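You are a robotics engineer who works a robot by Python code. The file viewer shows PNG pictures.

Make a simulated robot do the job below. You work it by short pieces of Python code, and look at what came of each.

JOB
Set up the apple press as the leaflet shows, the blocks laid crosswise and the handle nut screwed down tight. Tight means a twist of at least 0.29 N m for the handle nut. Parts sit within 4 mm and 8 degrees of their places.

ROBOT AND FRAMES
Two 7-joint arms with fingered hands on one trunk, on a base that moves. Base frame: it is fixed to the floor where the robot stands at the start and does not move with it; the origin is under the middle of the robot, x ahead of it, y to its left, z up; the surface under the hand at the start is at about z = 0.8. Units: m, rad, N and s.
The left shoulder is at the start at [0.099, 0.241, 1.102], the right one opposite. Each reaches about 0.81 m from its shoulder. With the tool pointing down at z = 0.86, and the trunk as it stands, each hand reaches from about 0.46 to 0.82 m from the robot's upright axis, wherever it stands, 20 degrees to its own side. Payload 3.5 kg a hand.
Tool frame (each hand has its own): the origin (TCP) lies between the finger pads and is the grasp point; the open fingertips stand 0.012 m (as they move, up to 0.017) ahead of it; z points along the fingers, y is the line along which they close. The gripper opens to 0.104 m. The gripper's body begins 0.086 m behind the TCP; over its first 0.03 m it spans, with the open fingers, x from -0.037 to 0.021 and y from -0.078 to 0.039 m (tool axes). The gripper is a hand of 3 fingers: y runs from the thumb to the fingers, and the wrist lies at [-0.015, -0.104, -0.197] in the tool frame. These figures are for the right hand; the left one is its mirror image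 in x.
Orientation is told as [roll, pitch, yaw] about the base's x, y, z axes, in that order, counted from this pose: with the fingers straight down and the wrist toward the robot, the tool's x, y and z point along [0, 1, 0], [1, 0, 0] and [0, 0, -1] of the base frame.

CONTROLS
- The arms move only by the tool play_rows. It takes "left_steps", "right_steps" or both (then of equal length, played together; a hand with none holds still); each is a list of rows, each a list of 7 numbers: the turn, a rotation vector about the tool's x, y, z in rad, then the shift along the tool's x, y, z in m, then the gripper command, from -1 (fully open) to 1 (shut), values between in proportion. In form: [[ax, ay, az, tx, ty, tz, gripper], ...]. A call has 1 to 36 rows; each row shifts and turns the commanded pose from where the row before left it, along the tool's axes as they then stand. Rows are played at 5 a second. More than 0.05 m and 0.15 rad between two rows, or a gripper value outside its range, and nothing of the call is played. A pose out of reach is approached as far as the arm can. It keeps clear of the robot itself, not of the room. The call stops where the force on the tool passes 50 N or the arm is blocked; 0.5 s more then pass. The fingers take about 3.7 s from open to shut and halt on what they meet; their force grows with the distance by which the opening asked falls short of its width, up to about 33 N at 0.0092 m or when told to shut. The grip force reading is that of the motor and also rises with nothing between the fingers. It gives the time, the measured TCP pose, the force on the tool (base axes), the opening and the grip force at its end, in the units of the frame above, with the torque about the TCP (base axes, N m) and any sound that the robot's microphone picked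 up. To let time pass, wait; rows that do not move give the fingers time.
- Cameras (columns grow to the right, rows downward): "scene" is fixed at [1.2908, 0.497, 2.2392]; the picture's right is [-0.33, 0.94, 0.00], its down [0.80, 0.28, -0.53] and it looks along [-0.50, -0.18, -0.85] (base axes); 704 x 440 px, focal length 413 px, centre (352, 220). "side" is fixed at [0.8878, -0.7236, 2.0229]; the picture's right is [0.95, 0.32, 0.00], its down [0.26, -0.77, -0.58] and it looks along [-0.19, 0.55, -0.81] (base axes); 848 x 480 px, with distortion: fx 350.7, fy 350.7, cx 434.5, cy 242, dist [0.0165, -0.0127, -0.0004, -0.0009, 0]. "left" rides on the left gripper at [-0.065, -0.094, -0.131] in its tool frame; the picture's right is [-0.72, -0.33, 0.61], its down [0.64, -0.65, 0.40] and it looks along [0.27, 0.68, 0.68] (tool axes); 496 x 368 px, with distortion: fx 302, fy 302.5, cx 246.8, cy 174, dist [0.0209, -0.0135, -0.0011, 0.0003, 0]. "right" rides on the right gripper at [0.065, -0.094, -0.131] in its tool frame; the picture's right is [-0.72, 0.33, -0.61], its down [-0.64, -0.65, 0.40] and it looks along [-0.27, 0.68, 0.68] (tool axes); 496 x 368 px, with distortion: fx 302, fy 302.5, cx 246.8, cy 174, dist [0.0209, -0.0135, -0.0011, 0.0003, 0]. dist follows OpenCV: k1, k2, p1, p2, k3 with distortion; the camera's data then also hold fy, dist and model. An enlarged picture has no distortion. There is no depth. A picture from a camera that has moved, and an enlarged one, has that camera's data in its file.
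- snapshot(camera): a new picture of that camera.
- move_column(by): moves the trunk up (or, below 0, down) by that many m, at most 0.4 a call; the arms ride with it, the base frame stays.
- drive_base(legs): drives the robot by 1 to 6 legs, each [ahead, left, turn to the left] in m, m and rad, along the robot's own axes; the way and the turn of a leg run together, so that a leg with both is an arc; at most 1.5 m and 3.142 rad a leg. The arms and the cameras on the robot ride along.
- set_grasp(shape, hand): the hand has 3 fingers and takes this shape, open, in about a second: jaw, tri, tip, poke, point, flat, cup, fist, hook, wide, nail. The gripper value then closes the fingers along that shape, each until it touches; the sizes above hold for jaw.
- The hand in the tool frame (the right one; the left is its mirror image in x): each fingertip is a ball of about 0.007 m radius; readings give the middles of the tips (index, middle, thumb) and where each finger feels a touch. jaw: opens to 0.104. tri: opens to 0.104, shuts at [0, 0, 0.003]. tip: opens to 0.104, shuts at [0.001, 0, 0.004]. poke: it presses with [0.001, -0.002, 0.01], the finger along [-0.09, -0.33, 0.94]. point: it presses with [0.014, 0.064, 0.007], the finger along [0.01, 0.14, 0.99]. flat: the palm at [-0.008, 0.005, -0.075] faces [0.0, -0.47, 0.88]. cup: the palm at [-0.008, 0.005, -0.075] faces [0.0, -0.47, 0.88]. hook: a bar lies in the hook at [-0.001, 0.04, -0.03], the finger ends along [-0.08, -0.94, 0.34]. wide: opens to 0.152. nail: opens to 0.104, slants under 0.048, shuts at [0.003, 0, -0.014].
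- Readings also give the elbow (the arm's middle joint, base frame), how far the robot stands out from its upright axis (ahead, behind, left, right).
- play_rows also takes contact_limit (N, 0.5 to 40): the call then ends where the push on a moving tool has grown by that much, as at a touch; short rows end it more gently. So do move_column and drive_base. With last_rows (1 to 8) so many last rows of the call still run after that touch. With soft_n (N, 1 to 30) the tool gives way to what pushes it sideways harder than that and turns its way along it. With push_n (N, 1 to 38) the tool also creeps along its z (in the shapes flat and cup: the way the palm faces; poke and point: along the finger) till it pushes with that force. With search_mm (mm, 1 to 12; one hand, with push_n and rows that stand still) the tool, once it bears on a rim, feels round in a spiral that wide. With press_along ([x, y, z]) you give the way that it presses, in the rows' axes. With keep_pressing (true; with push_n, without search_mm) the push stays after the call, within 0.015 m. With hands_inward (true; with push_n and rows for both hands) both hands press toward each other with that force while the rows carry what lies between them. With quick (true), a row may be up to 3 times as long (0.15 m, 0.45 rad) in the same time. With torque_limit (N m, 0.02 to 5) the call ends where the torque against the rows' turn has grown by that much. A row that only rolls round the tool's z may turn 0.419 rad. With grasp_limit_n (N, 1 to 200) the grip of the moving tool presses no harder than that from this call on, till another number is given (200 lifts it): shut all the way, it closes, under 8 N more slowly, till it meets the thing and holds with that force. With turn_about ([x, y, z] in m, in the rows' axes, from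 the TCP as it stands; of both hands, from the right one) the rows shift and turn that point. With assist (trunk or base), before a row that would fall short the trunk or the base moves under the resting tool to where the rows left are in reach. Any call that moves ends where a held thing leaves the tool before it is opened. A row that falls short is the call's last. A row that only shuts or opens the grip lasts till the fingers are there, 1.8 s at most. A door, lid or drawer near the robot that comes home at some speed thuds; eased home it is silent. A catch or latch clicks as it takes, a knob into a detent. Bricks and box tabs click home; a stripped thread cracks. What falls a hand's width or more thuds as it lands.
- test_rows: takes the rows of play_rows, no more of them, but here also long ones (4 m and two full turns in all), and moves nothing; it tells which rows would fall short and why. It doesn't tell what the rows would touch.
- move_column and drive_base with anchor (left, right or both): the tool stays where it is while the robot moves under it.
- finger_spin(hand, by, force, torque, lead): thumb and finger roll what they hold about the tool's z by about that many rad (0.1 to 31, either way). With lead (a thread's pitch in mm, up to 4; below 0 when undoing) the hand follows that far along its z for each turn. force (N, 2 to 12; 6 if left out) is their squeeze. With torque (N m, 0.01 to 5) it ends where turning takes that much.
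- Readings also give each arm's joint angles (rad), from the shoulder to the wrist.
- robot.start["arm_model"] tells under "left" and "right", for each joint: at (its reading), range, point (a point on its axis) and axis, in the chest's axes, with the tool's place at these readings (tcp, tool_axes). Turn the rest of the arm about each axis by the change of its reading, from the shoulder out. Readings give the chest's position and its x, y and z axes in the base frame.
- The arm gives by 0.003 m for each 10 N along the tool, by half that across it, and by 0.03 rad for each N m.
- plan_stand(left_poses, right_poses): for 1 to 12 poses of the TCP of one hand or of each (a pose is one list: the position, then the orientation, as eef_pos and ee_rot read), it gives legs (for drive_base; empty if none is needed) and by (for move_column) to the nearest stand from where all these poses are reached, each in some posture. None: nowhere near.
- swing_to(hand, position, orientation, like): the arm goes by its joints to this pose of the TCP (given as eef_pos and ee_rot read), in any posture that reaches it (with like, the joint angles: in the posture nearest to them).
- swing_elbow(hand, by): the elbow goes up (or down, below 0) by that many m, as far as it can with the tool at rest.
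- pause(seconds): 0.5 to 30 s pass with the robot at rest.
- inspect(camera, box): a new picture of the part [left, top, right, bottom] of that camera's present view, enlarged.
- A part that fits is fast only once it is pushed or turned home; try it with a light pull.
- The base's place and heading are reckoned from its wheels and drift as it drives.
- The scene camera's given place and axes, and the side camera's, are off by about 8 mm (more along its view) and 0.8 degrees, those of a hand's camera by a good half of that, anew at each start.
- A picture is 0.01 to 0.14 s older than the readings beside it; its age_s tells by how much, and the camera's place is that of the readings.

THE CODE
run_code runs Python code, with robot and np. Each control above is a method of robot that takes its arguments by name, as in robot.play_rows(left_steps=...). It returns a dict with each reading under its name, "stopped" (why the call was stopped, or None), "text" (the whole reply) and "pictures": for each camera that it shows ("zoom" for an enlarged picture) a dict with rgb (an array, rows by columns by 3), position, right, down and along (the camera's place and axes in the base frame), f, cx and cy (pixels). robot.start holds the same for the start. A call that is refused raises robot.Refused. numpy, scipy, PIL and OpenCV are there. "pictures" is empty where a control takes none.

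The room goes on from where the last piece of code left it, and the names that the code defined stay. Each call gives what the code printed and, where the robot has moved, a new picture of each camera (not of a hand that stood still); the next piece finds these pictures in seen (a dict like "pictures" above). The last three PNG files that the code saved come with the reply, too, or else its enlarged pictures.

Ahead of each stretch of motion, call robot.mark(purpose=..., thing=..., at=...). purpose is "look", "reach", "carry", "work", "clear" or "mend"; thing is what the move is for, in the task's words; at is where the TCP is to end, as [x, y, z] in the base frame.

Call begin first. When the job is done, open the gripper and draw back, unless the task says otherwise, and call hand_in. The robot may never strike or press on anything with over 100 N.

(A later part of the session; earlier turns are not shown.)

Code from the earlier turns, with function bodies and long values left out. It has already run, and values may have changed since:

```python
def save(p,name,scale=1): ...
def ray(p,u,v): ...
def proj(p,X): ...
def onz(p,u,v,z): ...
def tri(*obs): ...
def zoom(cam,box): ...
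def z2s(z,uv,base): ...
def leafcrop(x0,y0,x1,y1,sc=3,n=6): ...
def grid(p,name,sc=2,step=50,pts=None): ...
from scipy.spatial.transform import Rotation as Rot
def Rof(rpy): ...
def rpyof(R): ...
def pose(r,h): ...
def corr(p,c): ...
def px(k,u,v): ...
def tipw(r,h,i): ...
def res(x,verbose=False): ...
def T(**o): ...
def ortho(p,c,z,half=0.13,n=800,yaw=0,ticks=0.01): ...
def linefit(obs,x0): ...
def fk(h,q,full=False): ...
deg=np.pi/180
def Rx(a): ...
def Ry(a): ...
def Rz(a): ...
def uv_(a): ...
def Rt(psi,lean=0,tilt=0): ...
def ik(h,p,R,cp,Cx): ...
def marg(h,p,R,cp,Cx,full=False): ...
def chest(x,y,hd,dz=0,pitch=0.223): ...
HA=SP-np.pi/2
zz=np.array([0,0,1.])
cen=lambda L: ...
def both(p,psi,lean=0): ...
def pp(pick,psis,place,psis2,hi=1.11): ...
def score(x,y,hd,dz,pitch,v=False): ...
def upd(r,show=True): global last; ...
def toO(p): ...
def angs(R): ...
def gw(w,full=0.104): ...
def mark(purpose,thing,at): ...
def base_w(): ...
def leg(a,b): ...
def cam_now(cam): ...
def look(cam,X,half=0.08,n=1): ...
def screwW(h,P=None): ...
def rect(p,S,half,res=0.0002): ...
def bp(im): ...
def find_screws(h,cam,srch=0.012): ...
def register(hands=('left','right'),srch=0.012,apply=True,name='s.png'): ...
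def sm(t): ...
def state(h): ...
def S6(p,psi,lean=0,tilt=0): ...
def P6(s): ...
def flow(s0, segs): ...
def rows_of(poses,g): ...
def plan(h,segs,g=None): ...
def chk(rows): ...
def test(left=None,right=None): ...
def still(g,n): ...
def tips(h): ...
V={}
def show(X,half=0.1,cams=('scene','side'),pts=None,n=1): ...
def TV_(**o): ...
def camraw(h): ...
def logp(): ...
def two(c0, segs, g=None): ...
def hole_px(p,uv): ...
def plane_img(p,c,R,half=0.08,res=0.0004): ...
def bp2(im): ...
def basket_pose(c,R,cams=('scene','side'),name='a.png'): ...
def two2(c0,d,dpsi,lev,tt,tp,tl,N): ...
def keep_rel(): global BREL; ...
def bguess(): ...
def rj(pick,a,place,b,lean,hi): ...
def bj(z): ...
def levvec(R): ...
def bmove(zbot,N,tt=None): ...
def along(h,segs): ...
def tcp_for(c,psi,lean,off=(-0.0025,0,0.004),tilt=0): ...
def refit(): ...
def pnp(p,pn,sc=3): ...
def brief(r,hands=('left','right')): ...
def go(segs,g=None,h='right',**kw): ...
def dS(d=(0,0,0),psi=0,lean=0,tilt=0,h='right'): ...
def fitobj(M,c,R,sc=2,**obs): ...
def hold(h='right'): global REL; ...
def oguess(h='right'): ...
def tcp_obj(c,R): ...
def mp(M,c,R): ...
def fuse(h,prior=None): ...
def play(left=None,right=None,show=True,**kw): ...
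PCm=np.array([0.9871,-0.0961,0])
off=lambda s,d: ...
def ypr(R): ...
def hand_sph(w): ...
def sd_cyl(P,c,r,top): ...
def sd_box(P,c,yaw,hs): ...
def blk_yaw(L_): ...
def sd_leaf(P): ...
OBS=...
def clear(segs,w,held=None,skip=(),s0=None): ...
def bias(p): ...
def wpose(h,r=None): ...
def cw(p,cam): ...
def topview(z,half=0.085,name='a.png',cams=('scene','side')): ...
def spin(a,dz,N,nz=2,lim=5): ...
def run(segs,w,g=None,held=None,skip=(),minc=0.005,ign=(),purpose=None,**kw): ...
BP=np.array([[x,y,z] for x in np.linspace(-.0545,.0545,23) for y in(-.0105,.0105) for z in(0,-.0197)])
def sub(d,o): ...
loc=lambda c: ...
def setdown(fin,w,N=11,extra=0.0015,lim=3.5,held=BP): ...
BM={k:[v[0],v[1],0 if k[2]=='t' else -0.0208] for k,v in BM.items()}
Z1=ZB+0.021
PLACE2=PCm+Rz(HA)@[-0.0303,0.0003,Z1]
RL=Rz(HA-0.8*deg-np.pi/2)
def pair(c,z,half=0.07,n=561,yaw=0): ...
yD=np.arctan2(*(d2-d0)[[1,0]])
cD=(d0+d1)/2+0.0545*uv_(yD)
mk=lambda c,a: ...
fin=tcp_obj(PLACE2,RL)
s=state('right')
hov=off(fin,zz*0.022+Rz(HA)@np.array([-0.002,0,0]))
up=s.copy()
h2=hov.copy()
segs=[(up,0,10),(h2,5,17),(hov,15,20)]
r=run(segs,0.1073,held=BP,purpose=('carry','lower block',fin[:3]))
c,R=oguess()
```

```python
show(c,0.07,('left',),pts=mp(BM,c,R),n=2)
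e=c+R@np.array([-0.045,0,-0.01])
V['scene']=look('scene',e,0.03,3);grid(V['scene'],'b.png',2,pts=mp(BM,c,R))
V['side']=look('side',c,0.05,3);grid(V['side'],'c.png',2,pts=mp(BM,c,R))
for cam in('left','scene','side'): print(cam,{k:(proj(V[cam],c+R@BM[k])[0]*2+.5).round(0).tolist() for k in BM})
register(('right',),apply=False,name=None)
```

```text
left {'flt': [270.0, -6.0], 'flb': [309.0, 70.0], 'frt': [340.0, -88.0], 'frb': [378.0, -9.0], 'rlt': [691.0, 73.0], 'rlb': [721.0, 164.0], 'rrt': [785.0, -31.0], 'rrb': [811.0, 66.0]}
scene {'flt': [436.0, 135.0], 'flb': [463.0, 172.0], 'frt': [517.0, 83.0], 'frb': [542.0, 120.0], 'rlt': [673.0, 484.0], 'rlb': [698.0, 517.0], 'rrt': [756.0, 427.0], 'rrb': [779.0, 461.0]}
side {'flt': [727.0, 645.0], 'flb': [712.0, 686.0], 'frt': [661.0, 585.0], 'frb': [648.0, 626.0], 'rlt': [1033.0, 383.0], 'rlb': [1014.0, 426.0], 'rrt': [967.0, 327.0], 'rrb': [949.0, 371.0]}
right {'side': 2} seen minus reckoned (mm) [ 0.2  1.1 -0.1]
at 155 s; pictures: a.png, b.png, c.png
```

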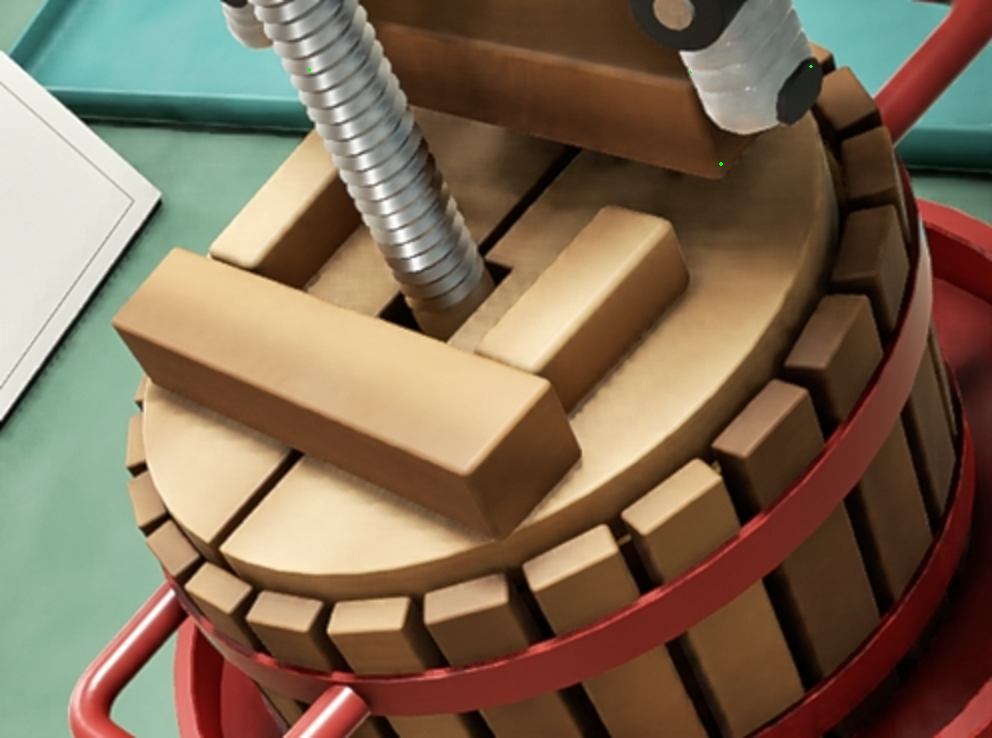

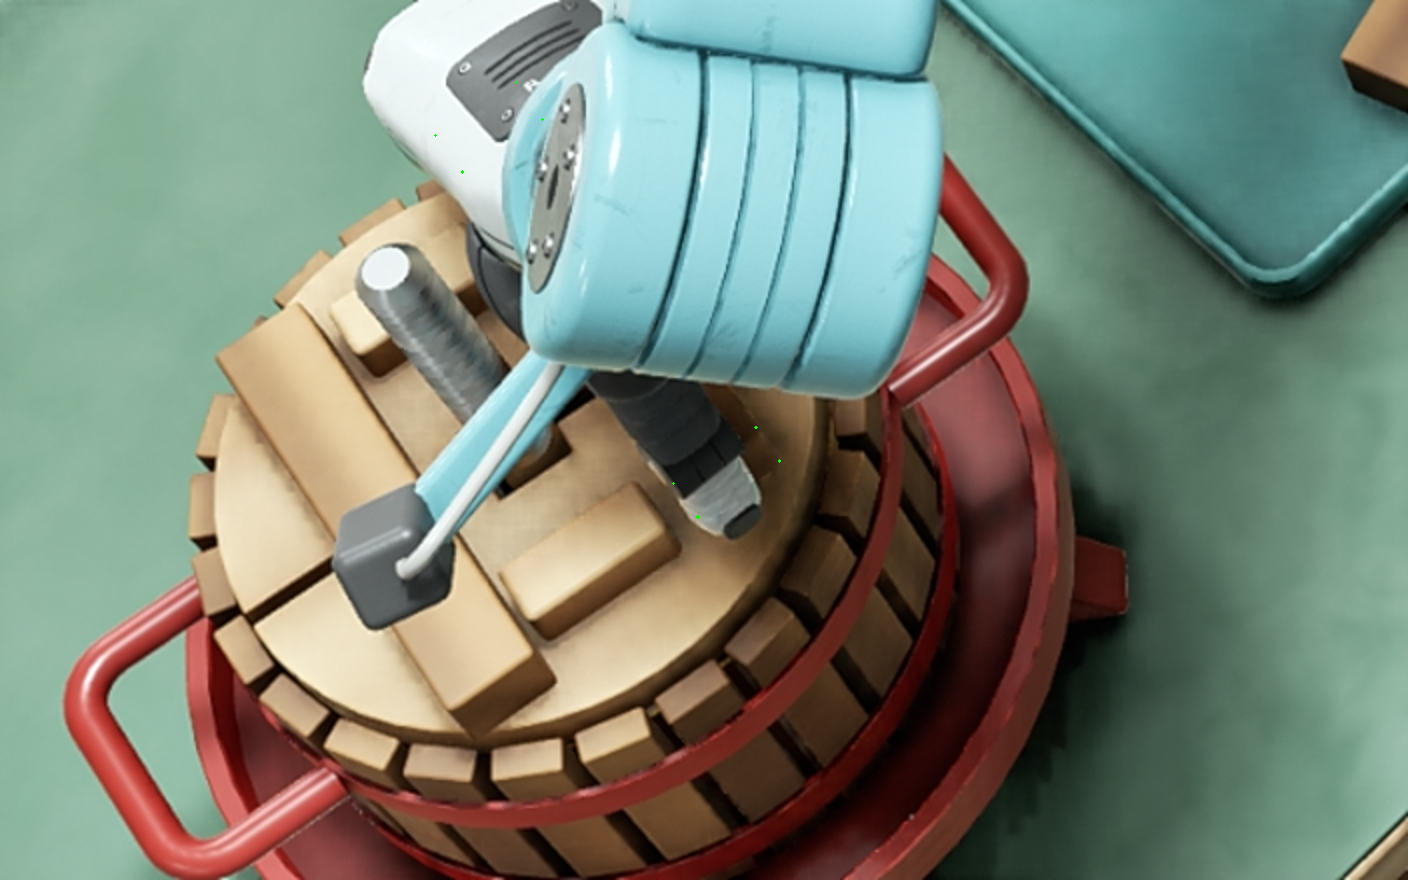

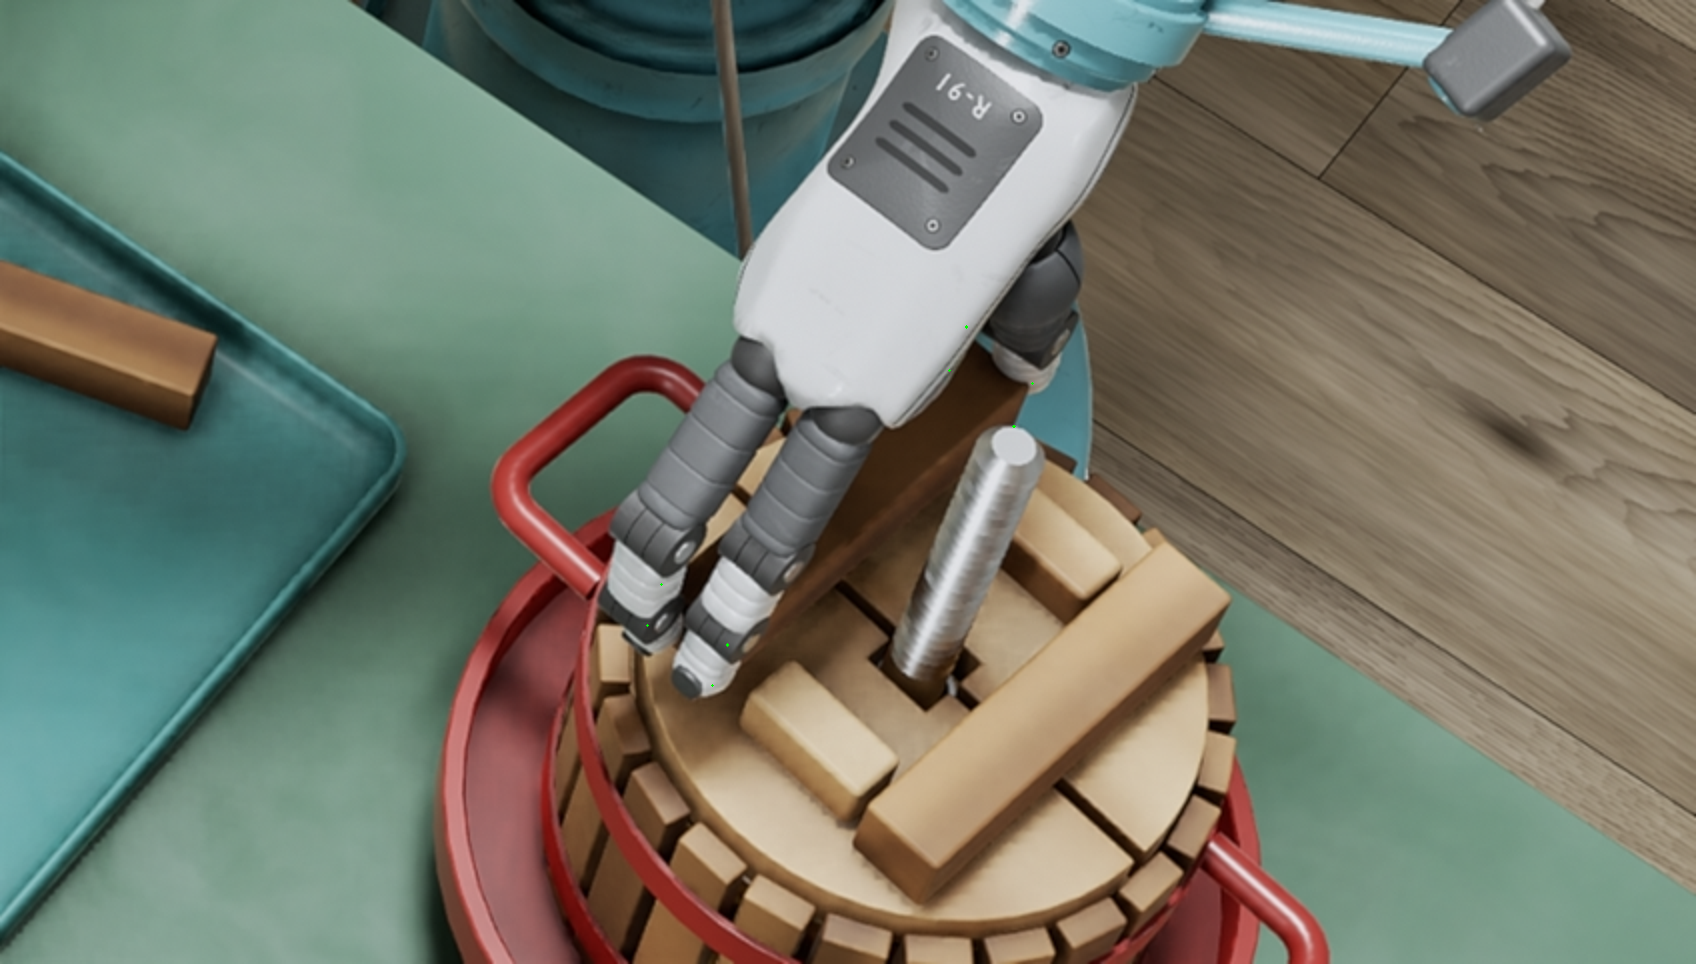

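```python
c1=PCm+Rz(HA)@np.array([0.0327,0.0027,0])+zz*Z1;R1=Rz(HA-0.2*deg-90*deg)
for cam in('left','scene','side'): print(cam,{k:(proj(V[cam],c1+R1@BM[k])[0]*2+.5).round(0).tolist() for k in BM})
print(proj(V['scene'],PCm+zz*1.058)[0]*2+.5,proj(V['side'],PCm+zz*1.058)[0]*2+.5)
c1f,R1f=fitobj(BM,c1,R1,scene=dict(flt=(215,357),frt=(299,302),rlt=(449,713),rrt=(535,652),rlb=(477,739),rrb=(557,682)),side=dict(flt=(937,871),frt=(867,806),rlt=(1231,596),rrt=(1163,540),flb=(921,905),frb=(853,843)))
print(loc(c1f))
```

```text
left {'flt': [114.0, 318.0], 'flb': [156.0, 379.0], 'frt': [179.0, 243.0], 'frb': [219.0, 306.0], 'rlt': [472.0, 470.0], 'rlb': [509.0, 538.0], 'rrt': [557.0, 377.0], 'rrb': [591.0, 450.0]}
scene {'flt': [215.0, 357.0], 'flb': [244.0, 390.0], 'frt': [297.0, 302.0], 'frb': [325.0, 336.0], 'rlt': [451.0, 713.0], 'rlb': [478.0, 742.0], 'rrt': [534.0, 654.0], 'rrb': [560.0, 684.0]}
side {'flt': [936.0, 871.0], 'flb': [918.0, 909.0], 'frt': [868.0, 809.0], 'frb': [851.0, 848.0], 'rlt': [1233.0, 598.0], 'rlb': [1211.0, 639.0], 'rrt': [1165.0, 540.0], 'rrb': [1144.0, 581.0]}
[385.0474 268.7685] [1014.5213  446.8625]
obj [ 1.0167 -0.1098  0.9773] ypr [-119.8944    0.0325    0.2888] max res mm 0.7503457398215785 sd [0.1 0.1 0.2] [0.4 0.5 0.1] handcam off [0. 0. 0.]
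[0.0325 0.0028 0.9773]
at 155 s; pictures: none, as the robot has not moved
```

```python
tgt=PCm+Rz(HA)@np.array([-0.0302,-0.0008,0])+zz*Z1
fin=tcp_obj(tgt,RL)
r=setdown(fin,0.1067,N=10)
c,R=oguess();print(loc(c),Rot.from_matrix(R).as_euler('ZYX')/deg);show(c,0.07,('scene','side','left'),pts=mp(BM,c,R),n=2)
```

```text
{'hand-spindle': (10.3, 10.0), 'obj-spindle': (11.7, 4.2), 'hand-basket': (6.2, 10.0), 'obj-basket': (3.2, 10.0), 'obj-handles': (24.2, 10.0), 'hand-knob1': (6.6, 10.0), 'obj-knob1': (2.9, 4.9), 'hand-knob2': (5.7, 10.0), 'obj-knob2': (4.1, 4.9), 'hand-boards': (1.7, 10.0), 'obj-boards': (-1.3, 10.0)}
t 158.1 stopped: stopped in row 10 (right hand): the force on the tool changed by as much as was asked; the commanded pose now lies on the row's line, as far along as the tool got {'right_touch': [[0.0073, 0.0512, -0.0039], [-0.0112, 0.052, 0.0043], [0.0012, -0.0586, -0.0037]]}
  right [ 0.9615 -0.0855  0.9723] [-120.87    5.5    -1.32] F [-0.2, 0.5, 0.9] T [0.1, -0.03, -0.01] w 0.1068 gf 10.2 q [ 1.83  0.24 -1.86  1.79  1.13 -1.74  2.45] tips [[0.005, 0.0582, 0.0027], [-0.0117, 0.0566, 0.0039], [0.0, -0.0635, -0.0001]]
[-0.0301 -0.0013  0.9782] [-120.6339    0.0577   -0.0569]
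at 158 s; pictures: scene, right, side, a.png, b.png, c.png
```

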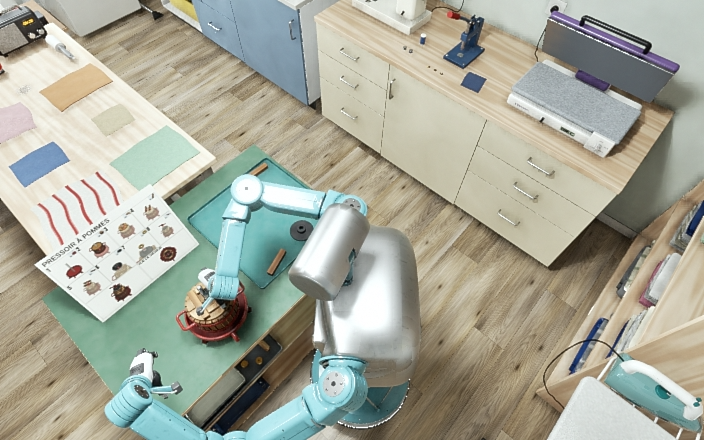

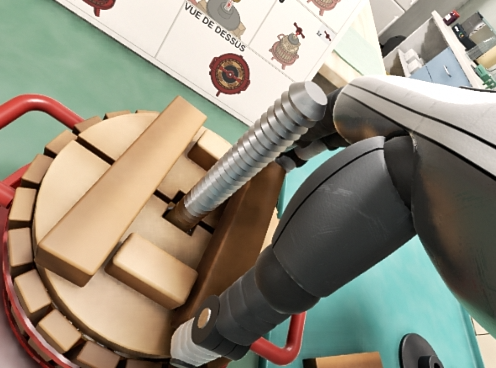

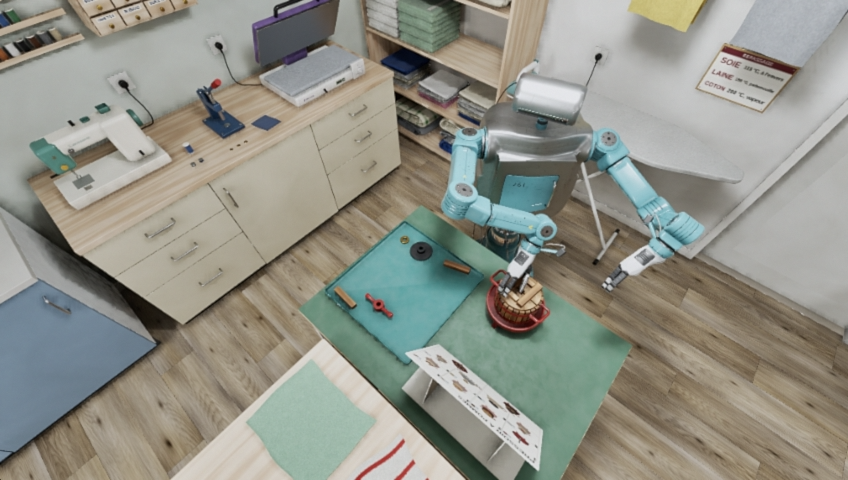

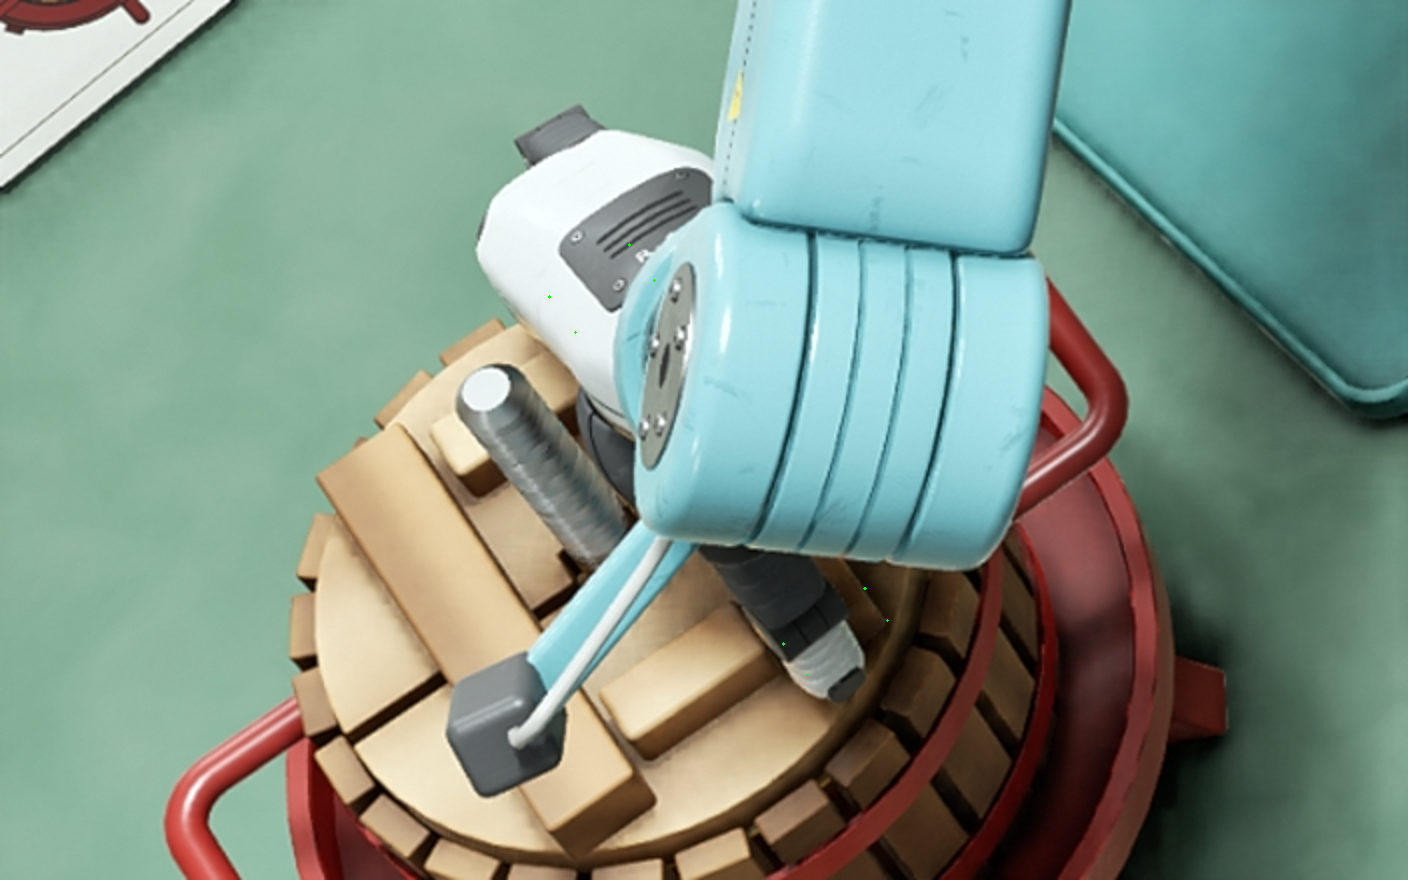

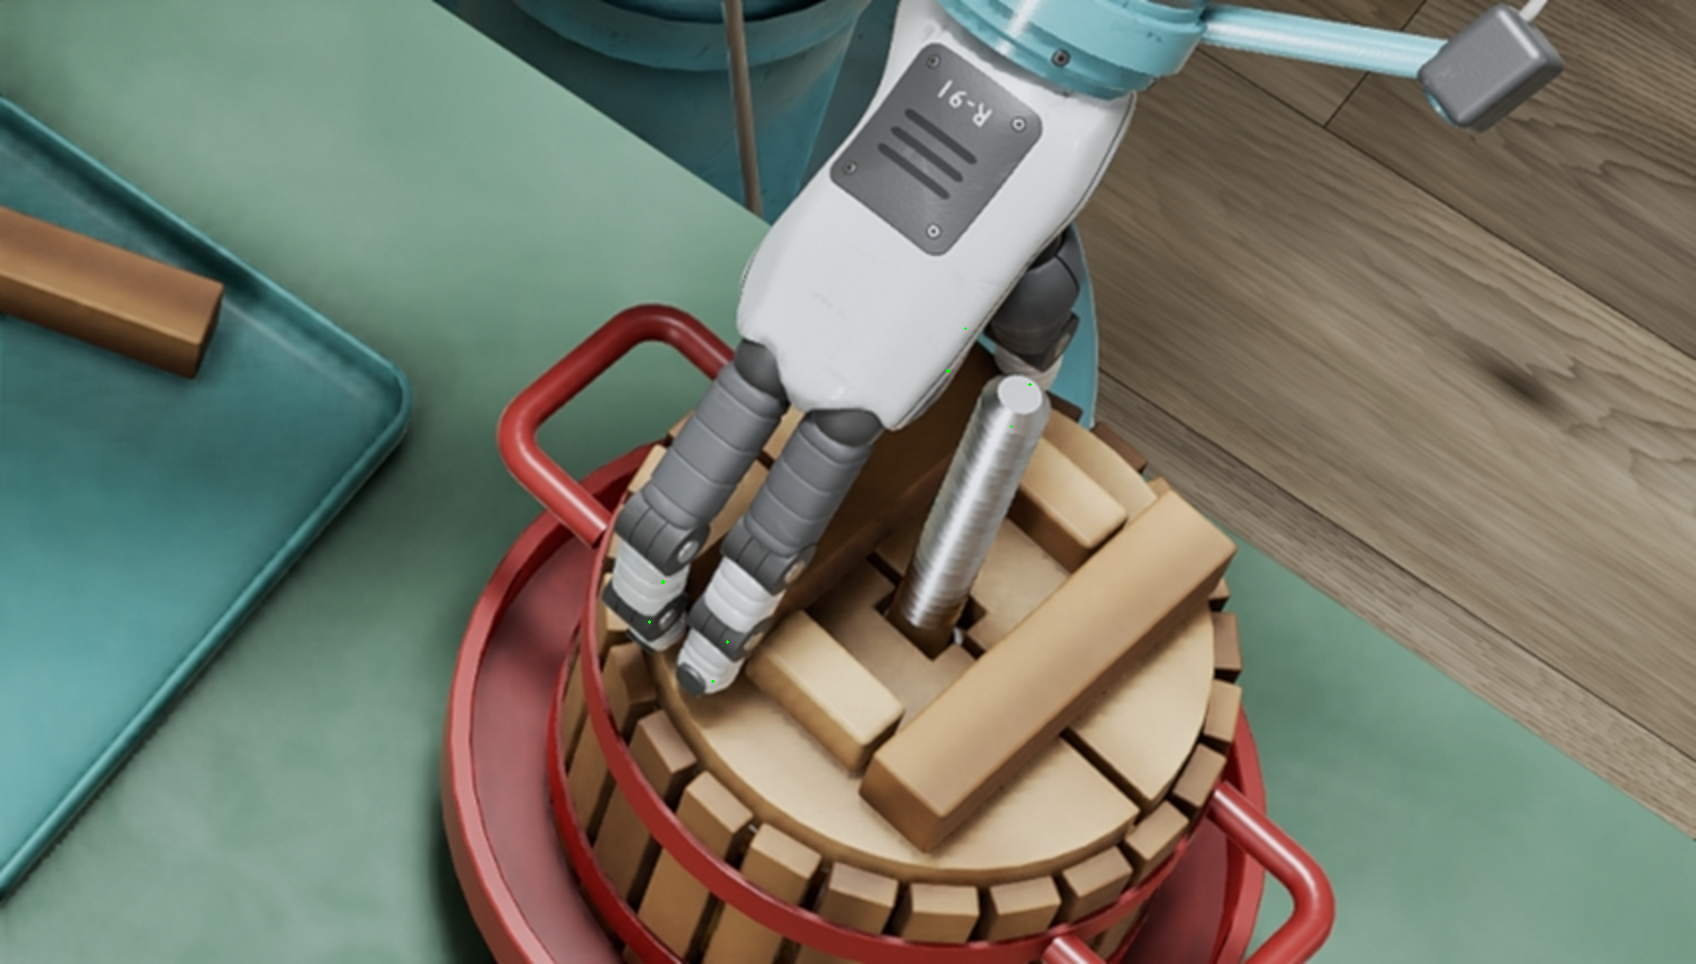

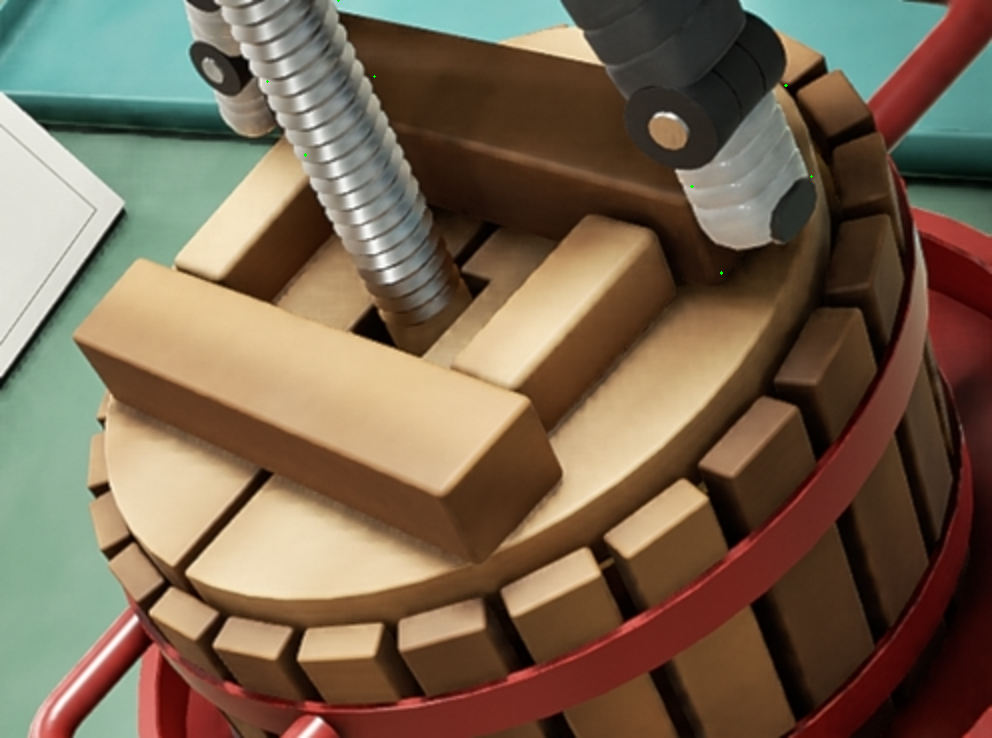

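```python
c2,R2=oguess();c2[2]=Z1
OBS['blk2']=mk(c2,HA-90.9*deg)
c1=c1f.copy();c1[2]=Z1;OBS['blk1']=mk(c1,-119.9*deg)
s=state('right')
for lean in(-4,-8,-10):
    g1=S6(tcp_for(c1-zz*0.0075,-119.9,lean,(-0.0022,-0.002,0.002),tilt=-1.2),-119.9,lean,-1.2)
    a=off(s,zz*0.045);b=g1.copy();b[2]=a[2]
    segs=[(a,0,6),(b,3,11),(off(g1,zz*0.0),8,15)]
    print(lean,g1);clear(segs,0.128);print(min(along('right',segs)))
```

```text
-4 [ 1.0178 -0.1126  0.9709 -2.0926 -0.0698 -0.0209]
{'hand-spindle': (6.4, 15.0), 'hand-basket': (7.9, 15.0), 'hand-knob1': (15.3, 15.0), 'hand-knob2': (9.8, 0.0), 'hand-boards': (5.4, 0.0), 'hand-blk1': (-2.7, 15.0), 'hand-blk2': (-2.3, 0.0)}
0.35
-8 [ 1.0179 -0.1127  0.9707 -2.0926 -0.1396 -0.0209]
{'hand-spindle': (11.6, 0.0), 'hand-basket': (7.8, 15.0), 'hand-knob1': (15.3, 15.0), 'hand-knob2': (9.8, 0.0), 'hand-boards': (5.4, 0.0), 'hand-blk1': (-2.8, 15.0), 'hand-blk2': (-2.3, 0.0)}
0.3
-10 [ 1.0179 -0.1127  0.9706 -2.0926 -0.1745 -0.0209]
{'hand-spindle': (11.6, 0.0), 'hand-basket': (7.7, 15.0), 'hand-knob1': (15.3, 15.0), 'hand-knob2': (9.8, 0.0), 'hand-boards': (5.4, 0.0), 'hand-blk1': (-2.8, 15.0), 'hand-blk2': (-2.3, 0.0)}
0.28
at 158 s; pictures: none, as the robot has not moved
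```

```python
mark('clear','lower block',off(s,zz*0.045)[:3])
r=play(right=still(gw(0.127,0.152),1))
s=state('right');lean=-8
g1=S6(tcp_for(c1-zz*0.0075,-119.9,lean,(-0.0022,-0.002,0.002),tilt=-1.2),-119.9,lean,-1.2)
a=off(s,zz*0.047);b=g1.copy();b[2]=a[2]
segs=[(a,0,6),(b,3,11),(g1,8,16)]
if r['right_grip_width']>0.122: r=run(segs,0.127,ign=('hand-blk1','hand-blk2'),purpose=('mend','lower block',g1[:3]))
print((tips('right')-c1)@Rz(-119.9*deg))
show(PCm+zz*Z1,0.07,('scene','side','left'),pts=np.vstack([mp(BM,c1,Rz(-119.9*deg)),mp(BM,c2,R2)]),n=2)
register(('right',),apply=False,name=None)
```

```text
t 159.3 stopped: None {'left_mean force': [0.08, 0.14, -0.16], 'right_mean force': [-0.06, -0.01, 0.49]}
  right [ 0.9617 -0.0859  0.9719] [-120.86    5.61   -1.38] F [0.5, -0.2, -0.2] T [-0.01, 0.0, 0.01] w 0.127 gf 0.1 q [ 1.83  0.24 -1.87  1.79  1.13 -1.74  2.45] tips [[0.0061, 0.0711, -0.0045], [-0.011, 0.0708, -0.0029], [-0.0003, -0.0711, -0.0044]]
{'hand-spindle': (11.1, 0.0), 'hand-basket': (7.8, 16.0), 'hand-knob1': (14.9, 16.0), 'hand-knob2': (9.0, 0.0), 'hand-boards': (4.6, 0.0), 'hand-blk1': (-3.0, 16.0), 'hand-blk2': (-3.0, 0.0)}
margin 0.3 (16, np.float64(0.044), np.float64(0.0116))
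NOT RUN {'hand-boards': np.float64(0.004629886313660448)}
[[ 0.0778 -0.0553  0.0021]
 [ 0.0772 -0.0721 -0.0011]
 [-0.0645 -0.0589 -0.002 ]]
right {'side': 2} seen minus reckoned (mm) [0.5 1.4 0.4]
at 159 s; pictures: scene, right, side, a.png, b.png, c.png
```

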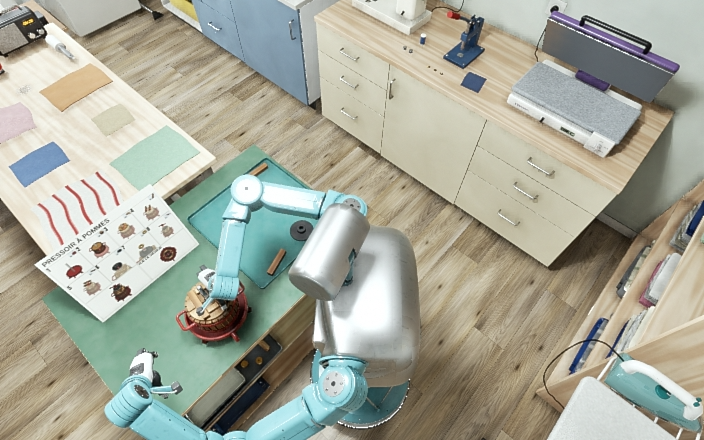

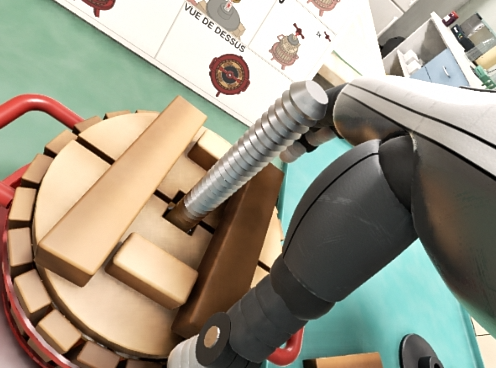

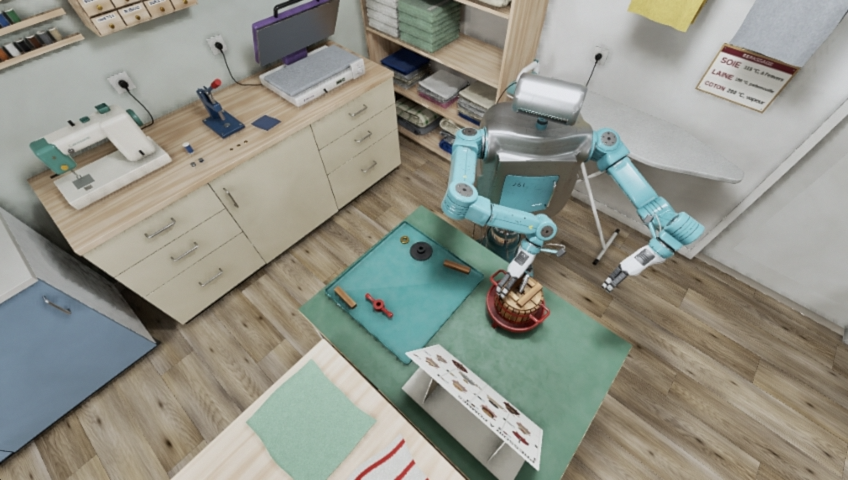

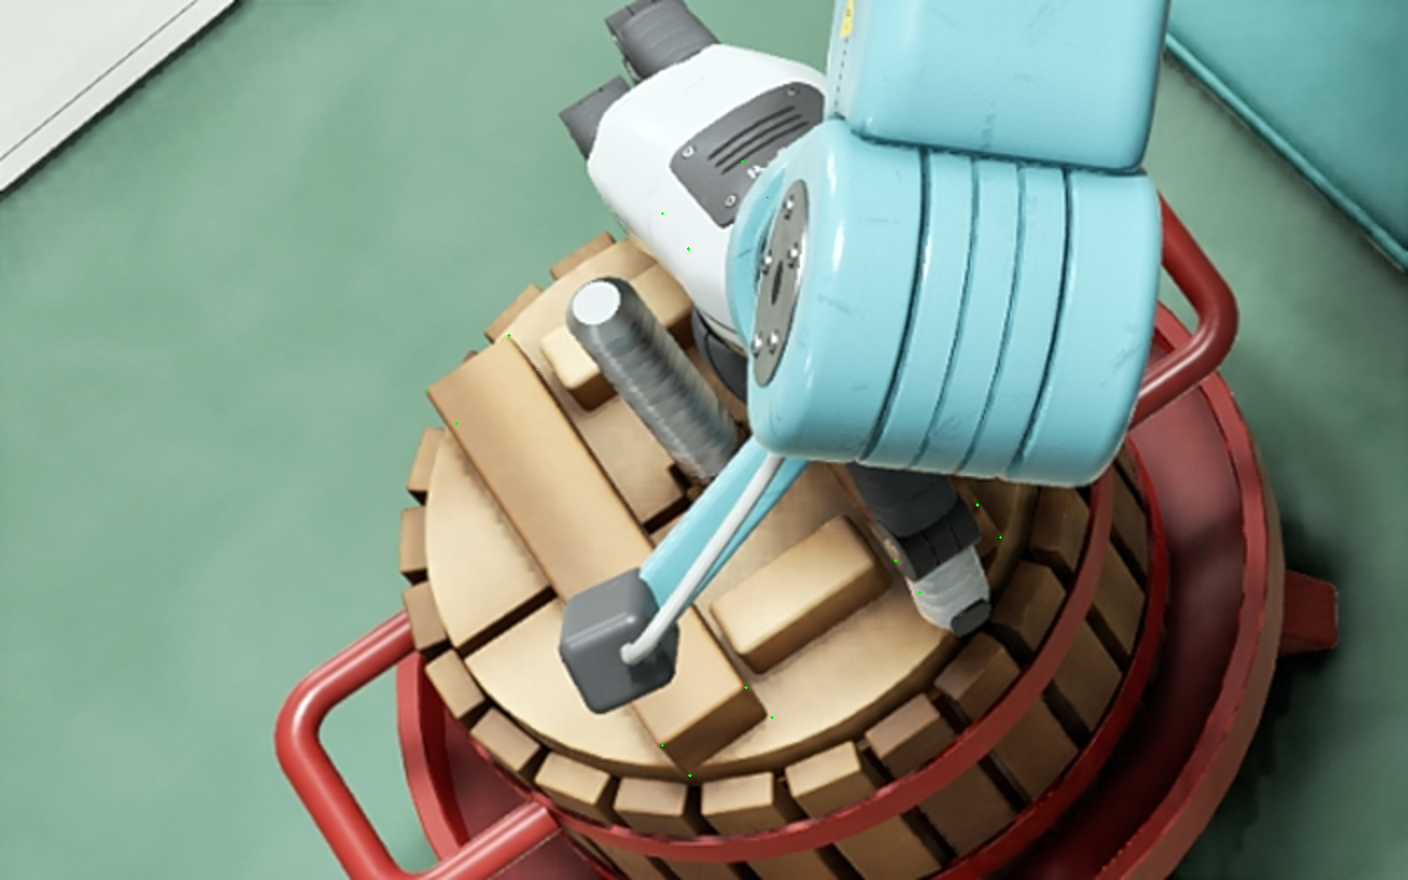

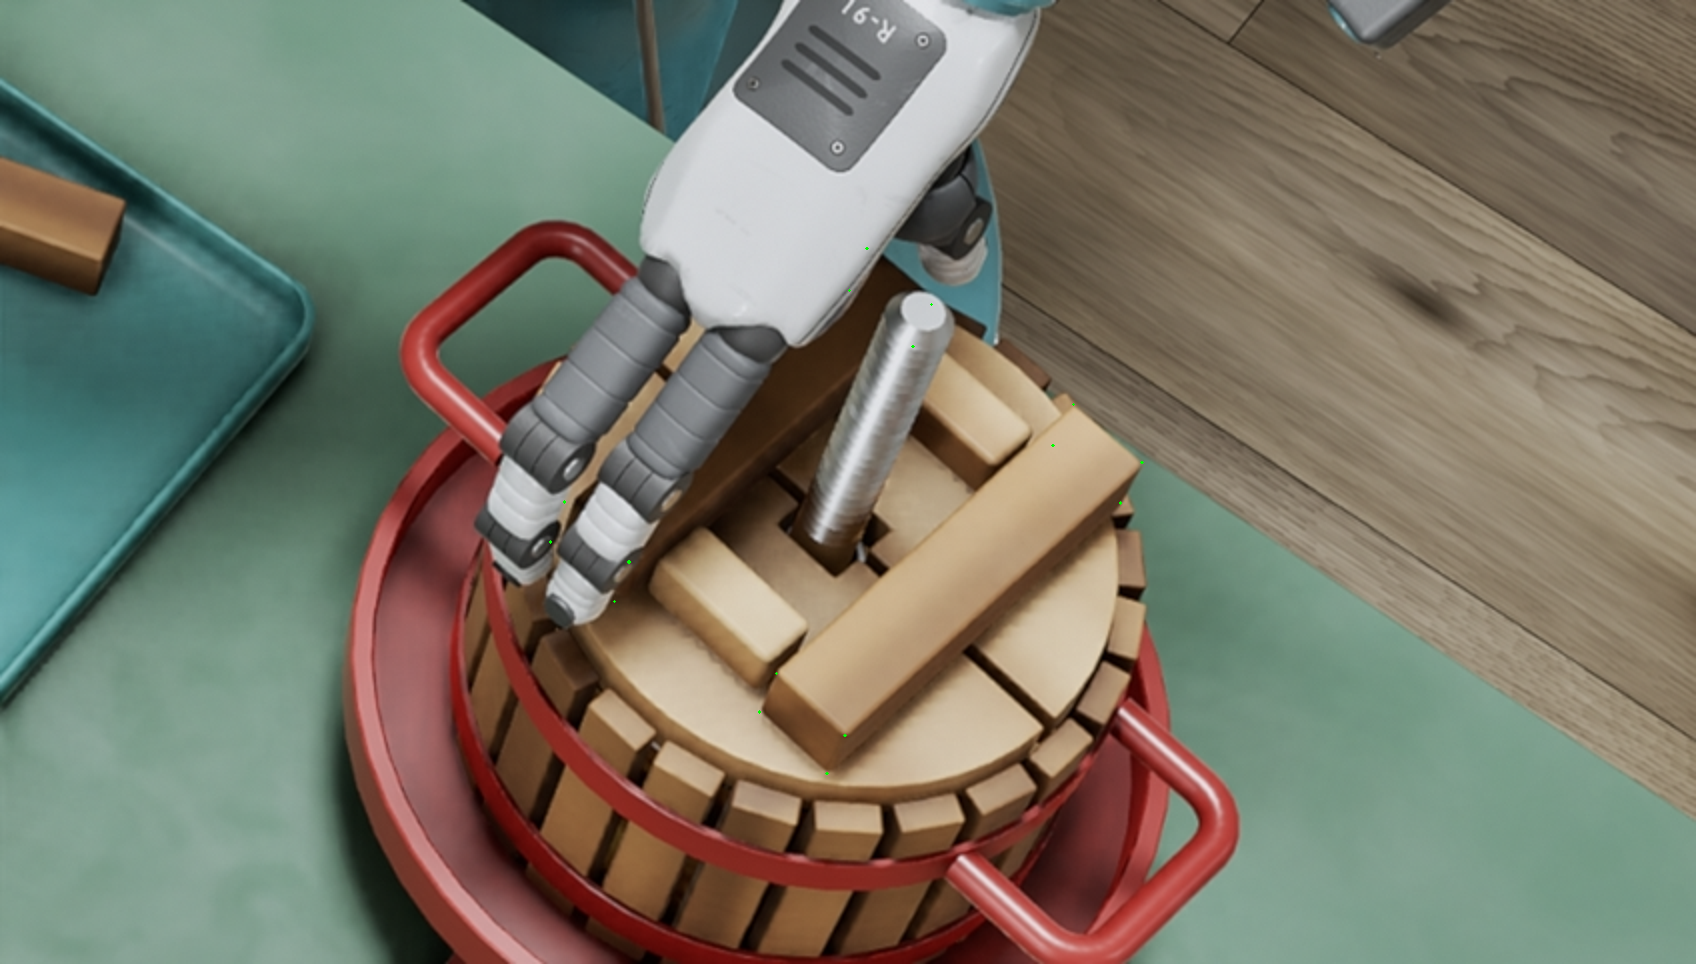

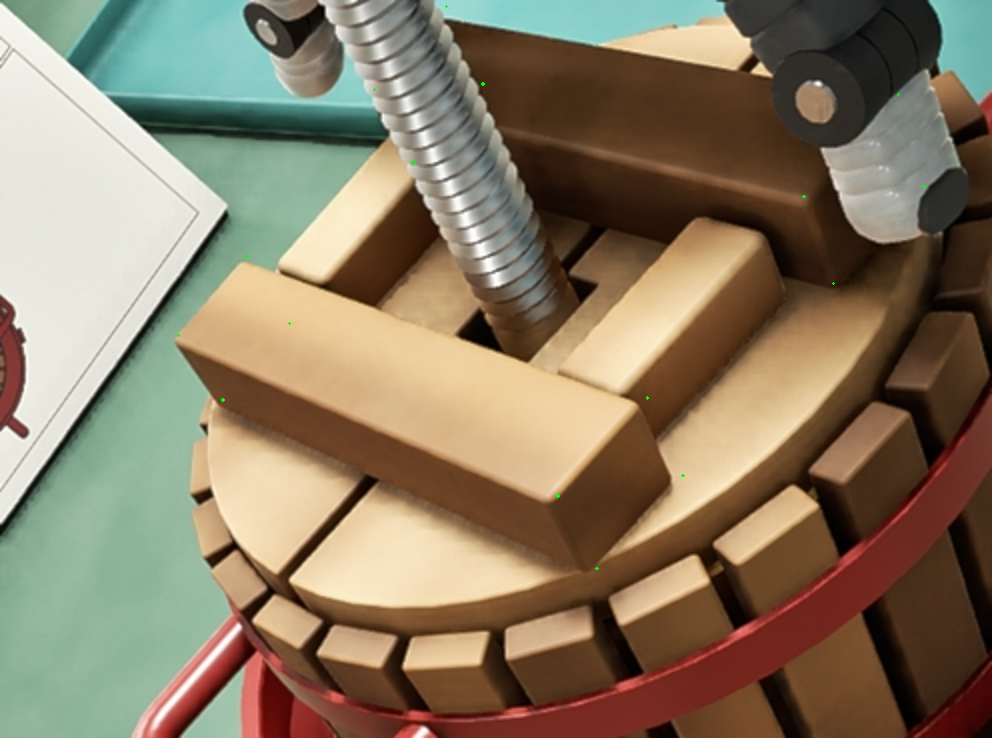

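```python
g1[:2]-=np.array([0.0004,0.0012]);b=g1.copy();b[2]=a[2]
segs=[(a,0,6),(b,3,11),(g1,8,16)]
r=run(segs,0.127,minc=0.004,ign=('hand-blk1','hand-blk2'),purpose=('mend','lower block',g1[:3]))
print((tips('right')-c1)@Rz(-119.9*deg))
show(PCm+zz*Z1,0.07,('scene','side','left'),pts=np.vstack([mp(BM,c1,Rz(-119.9*deg)),mp(BM,c2,R2)]),n=2)
register(('right',),apply=False,name=None)
```

```text
{'hand-spindle': (11.1, 0.0), 'hand-basket': (7.8, 16.0), 'hand-knob1': (16.1, 16.0), 'hand-knob2': (9.0, 0.0), 'hand-boards': (4.6, 0.0), 'hand-blk1': (-4.2, 16.0), 'hand-blk2': (-3.0, 0.0)}
margin 0.3 (16, np.float64(0.044), np.float64(0.0116))
t 162.9 stopped: None {}
  right [ 1.0169 -0.1139  0.9708] [-120.14   -8.02   -1.27] F [0.3, 0.1, -0.5] T [-0.02, 0.01, -0.01] w 0.1265 gf 0.0 q [ 1.68 -0.04 -1.71  1.19  1.08 -1.87  1.99] tips [[0.0062, 0.0702, -0.0044], [-0.011, 0.0708, -0.0029], [-0.0003, -0.0711, -0.0044]]
[[ 0.0736  0.0089 -0.0007]
 [ 0.0741 -0.0084  0.0002]
 [-0.0677  0.0026 -0.0029]]
right {'side': 4} seen minus reckoned (mm) [0.5 2.2 0.4]
at 163 s; pictures: scene, right, side, a.png, b.png, c.png
```

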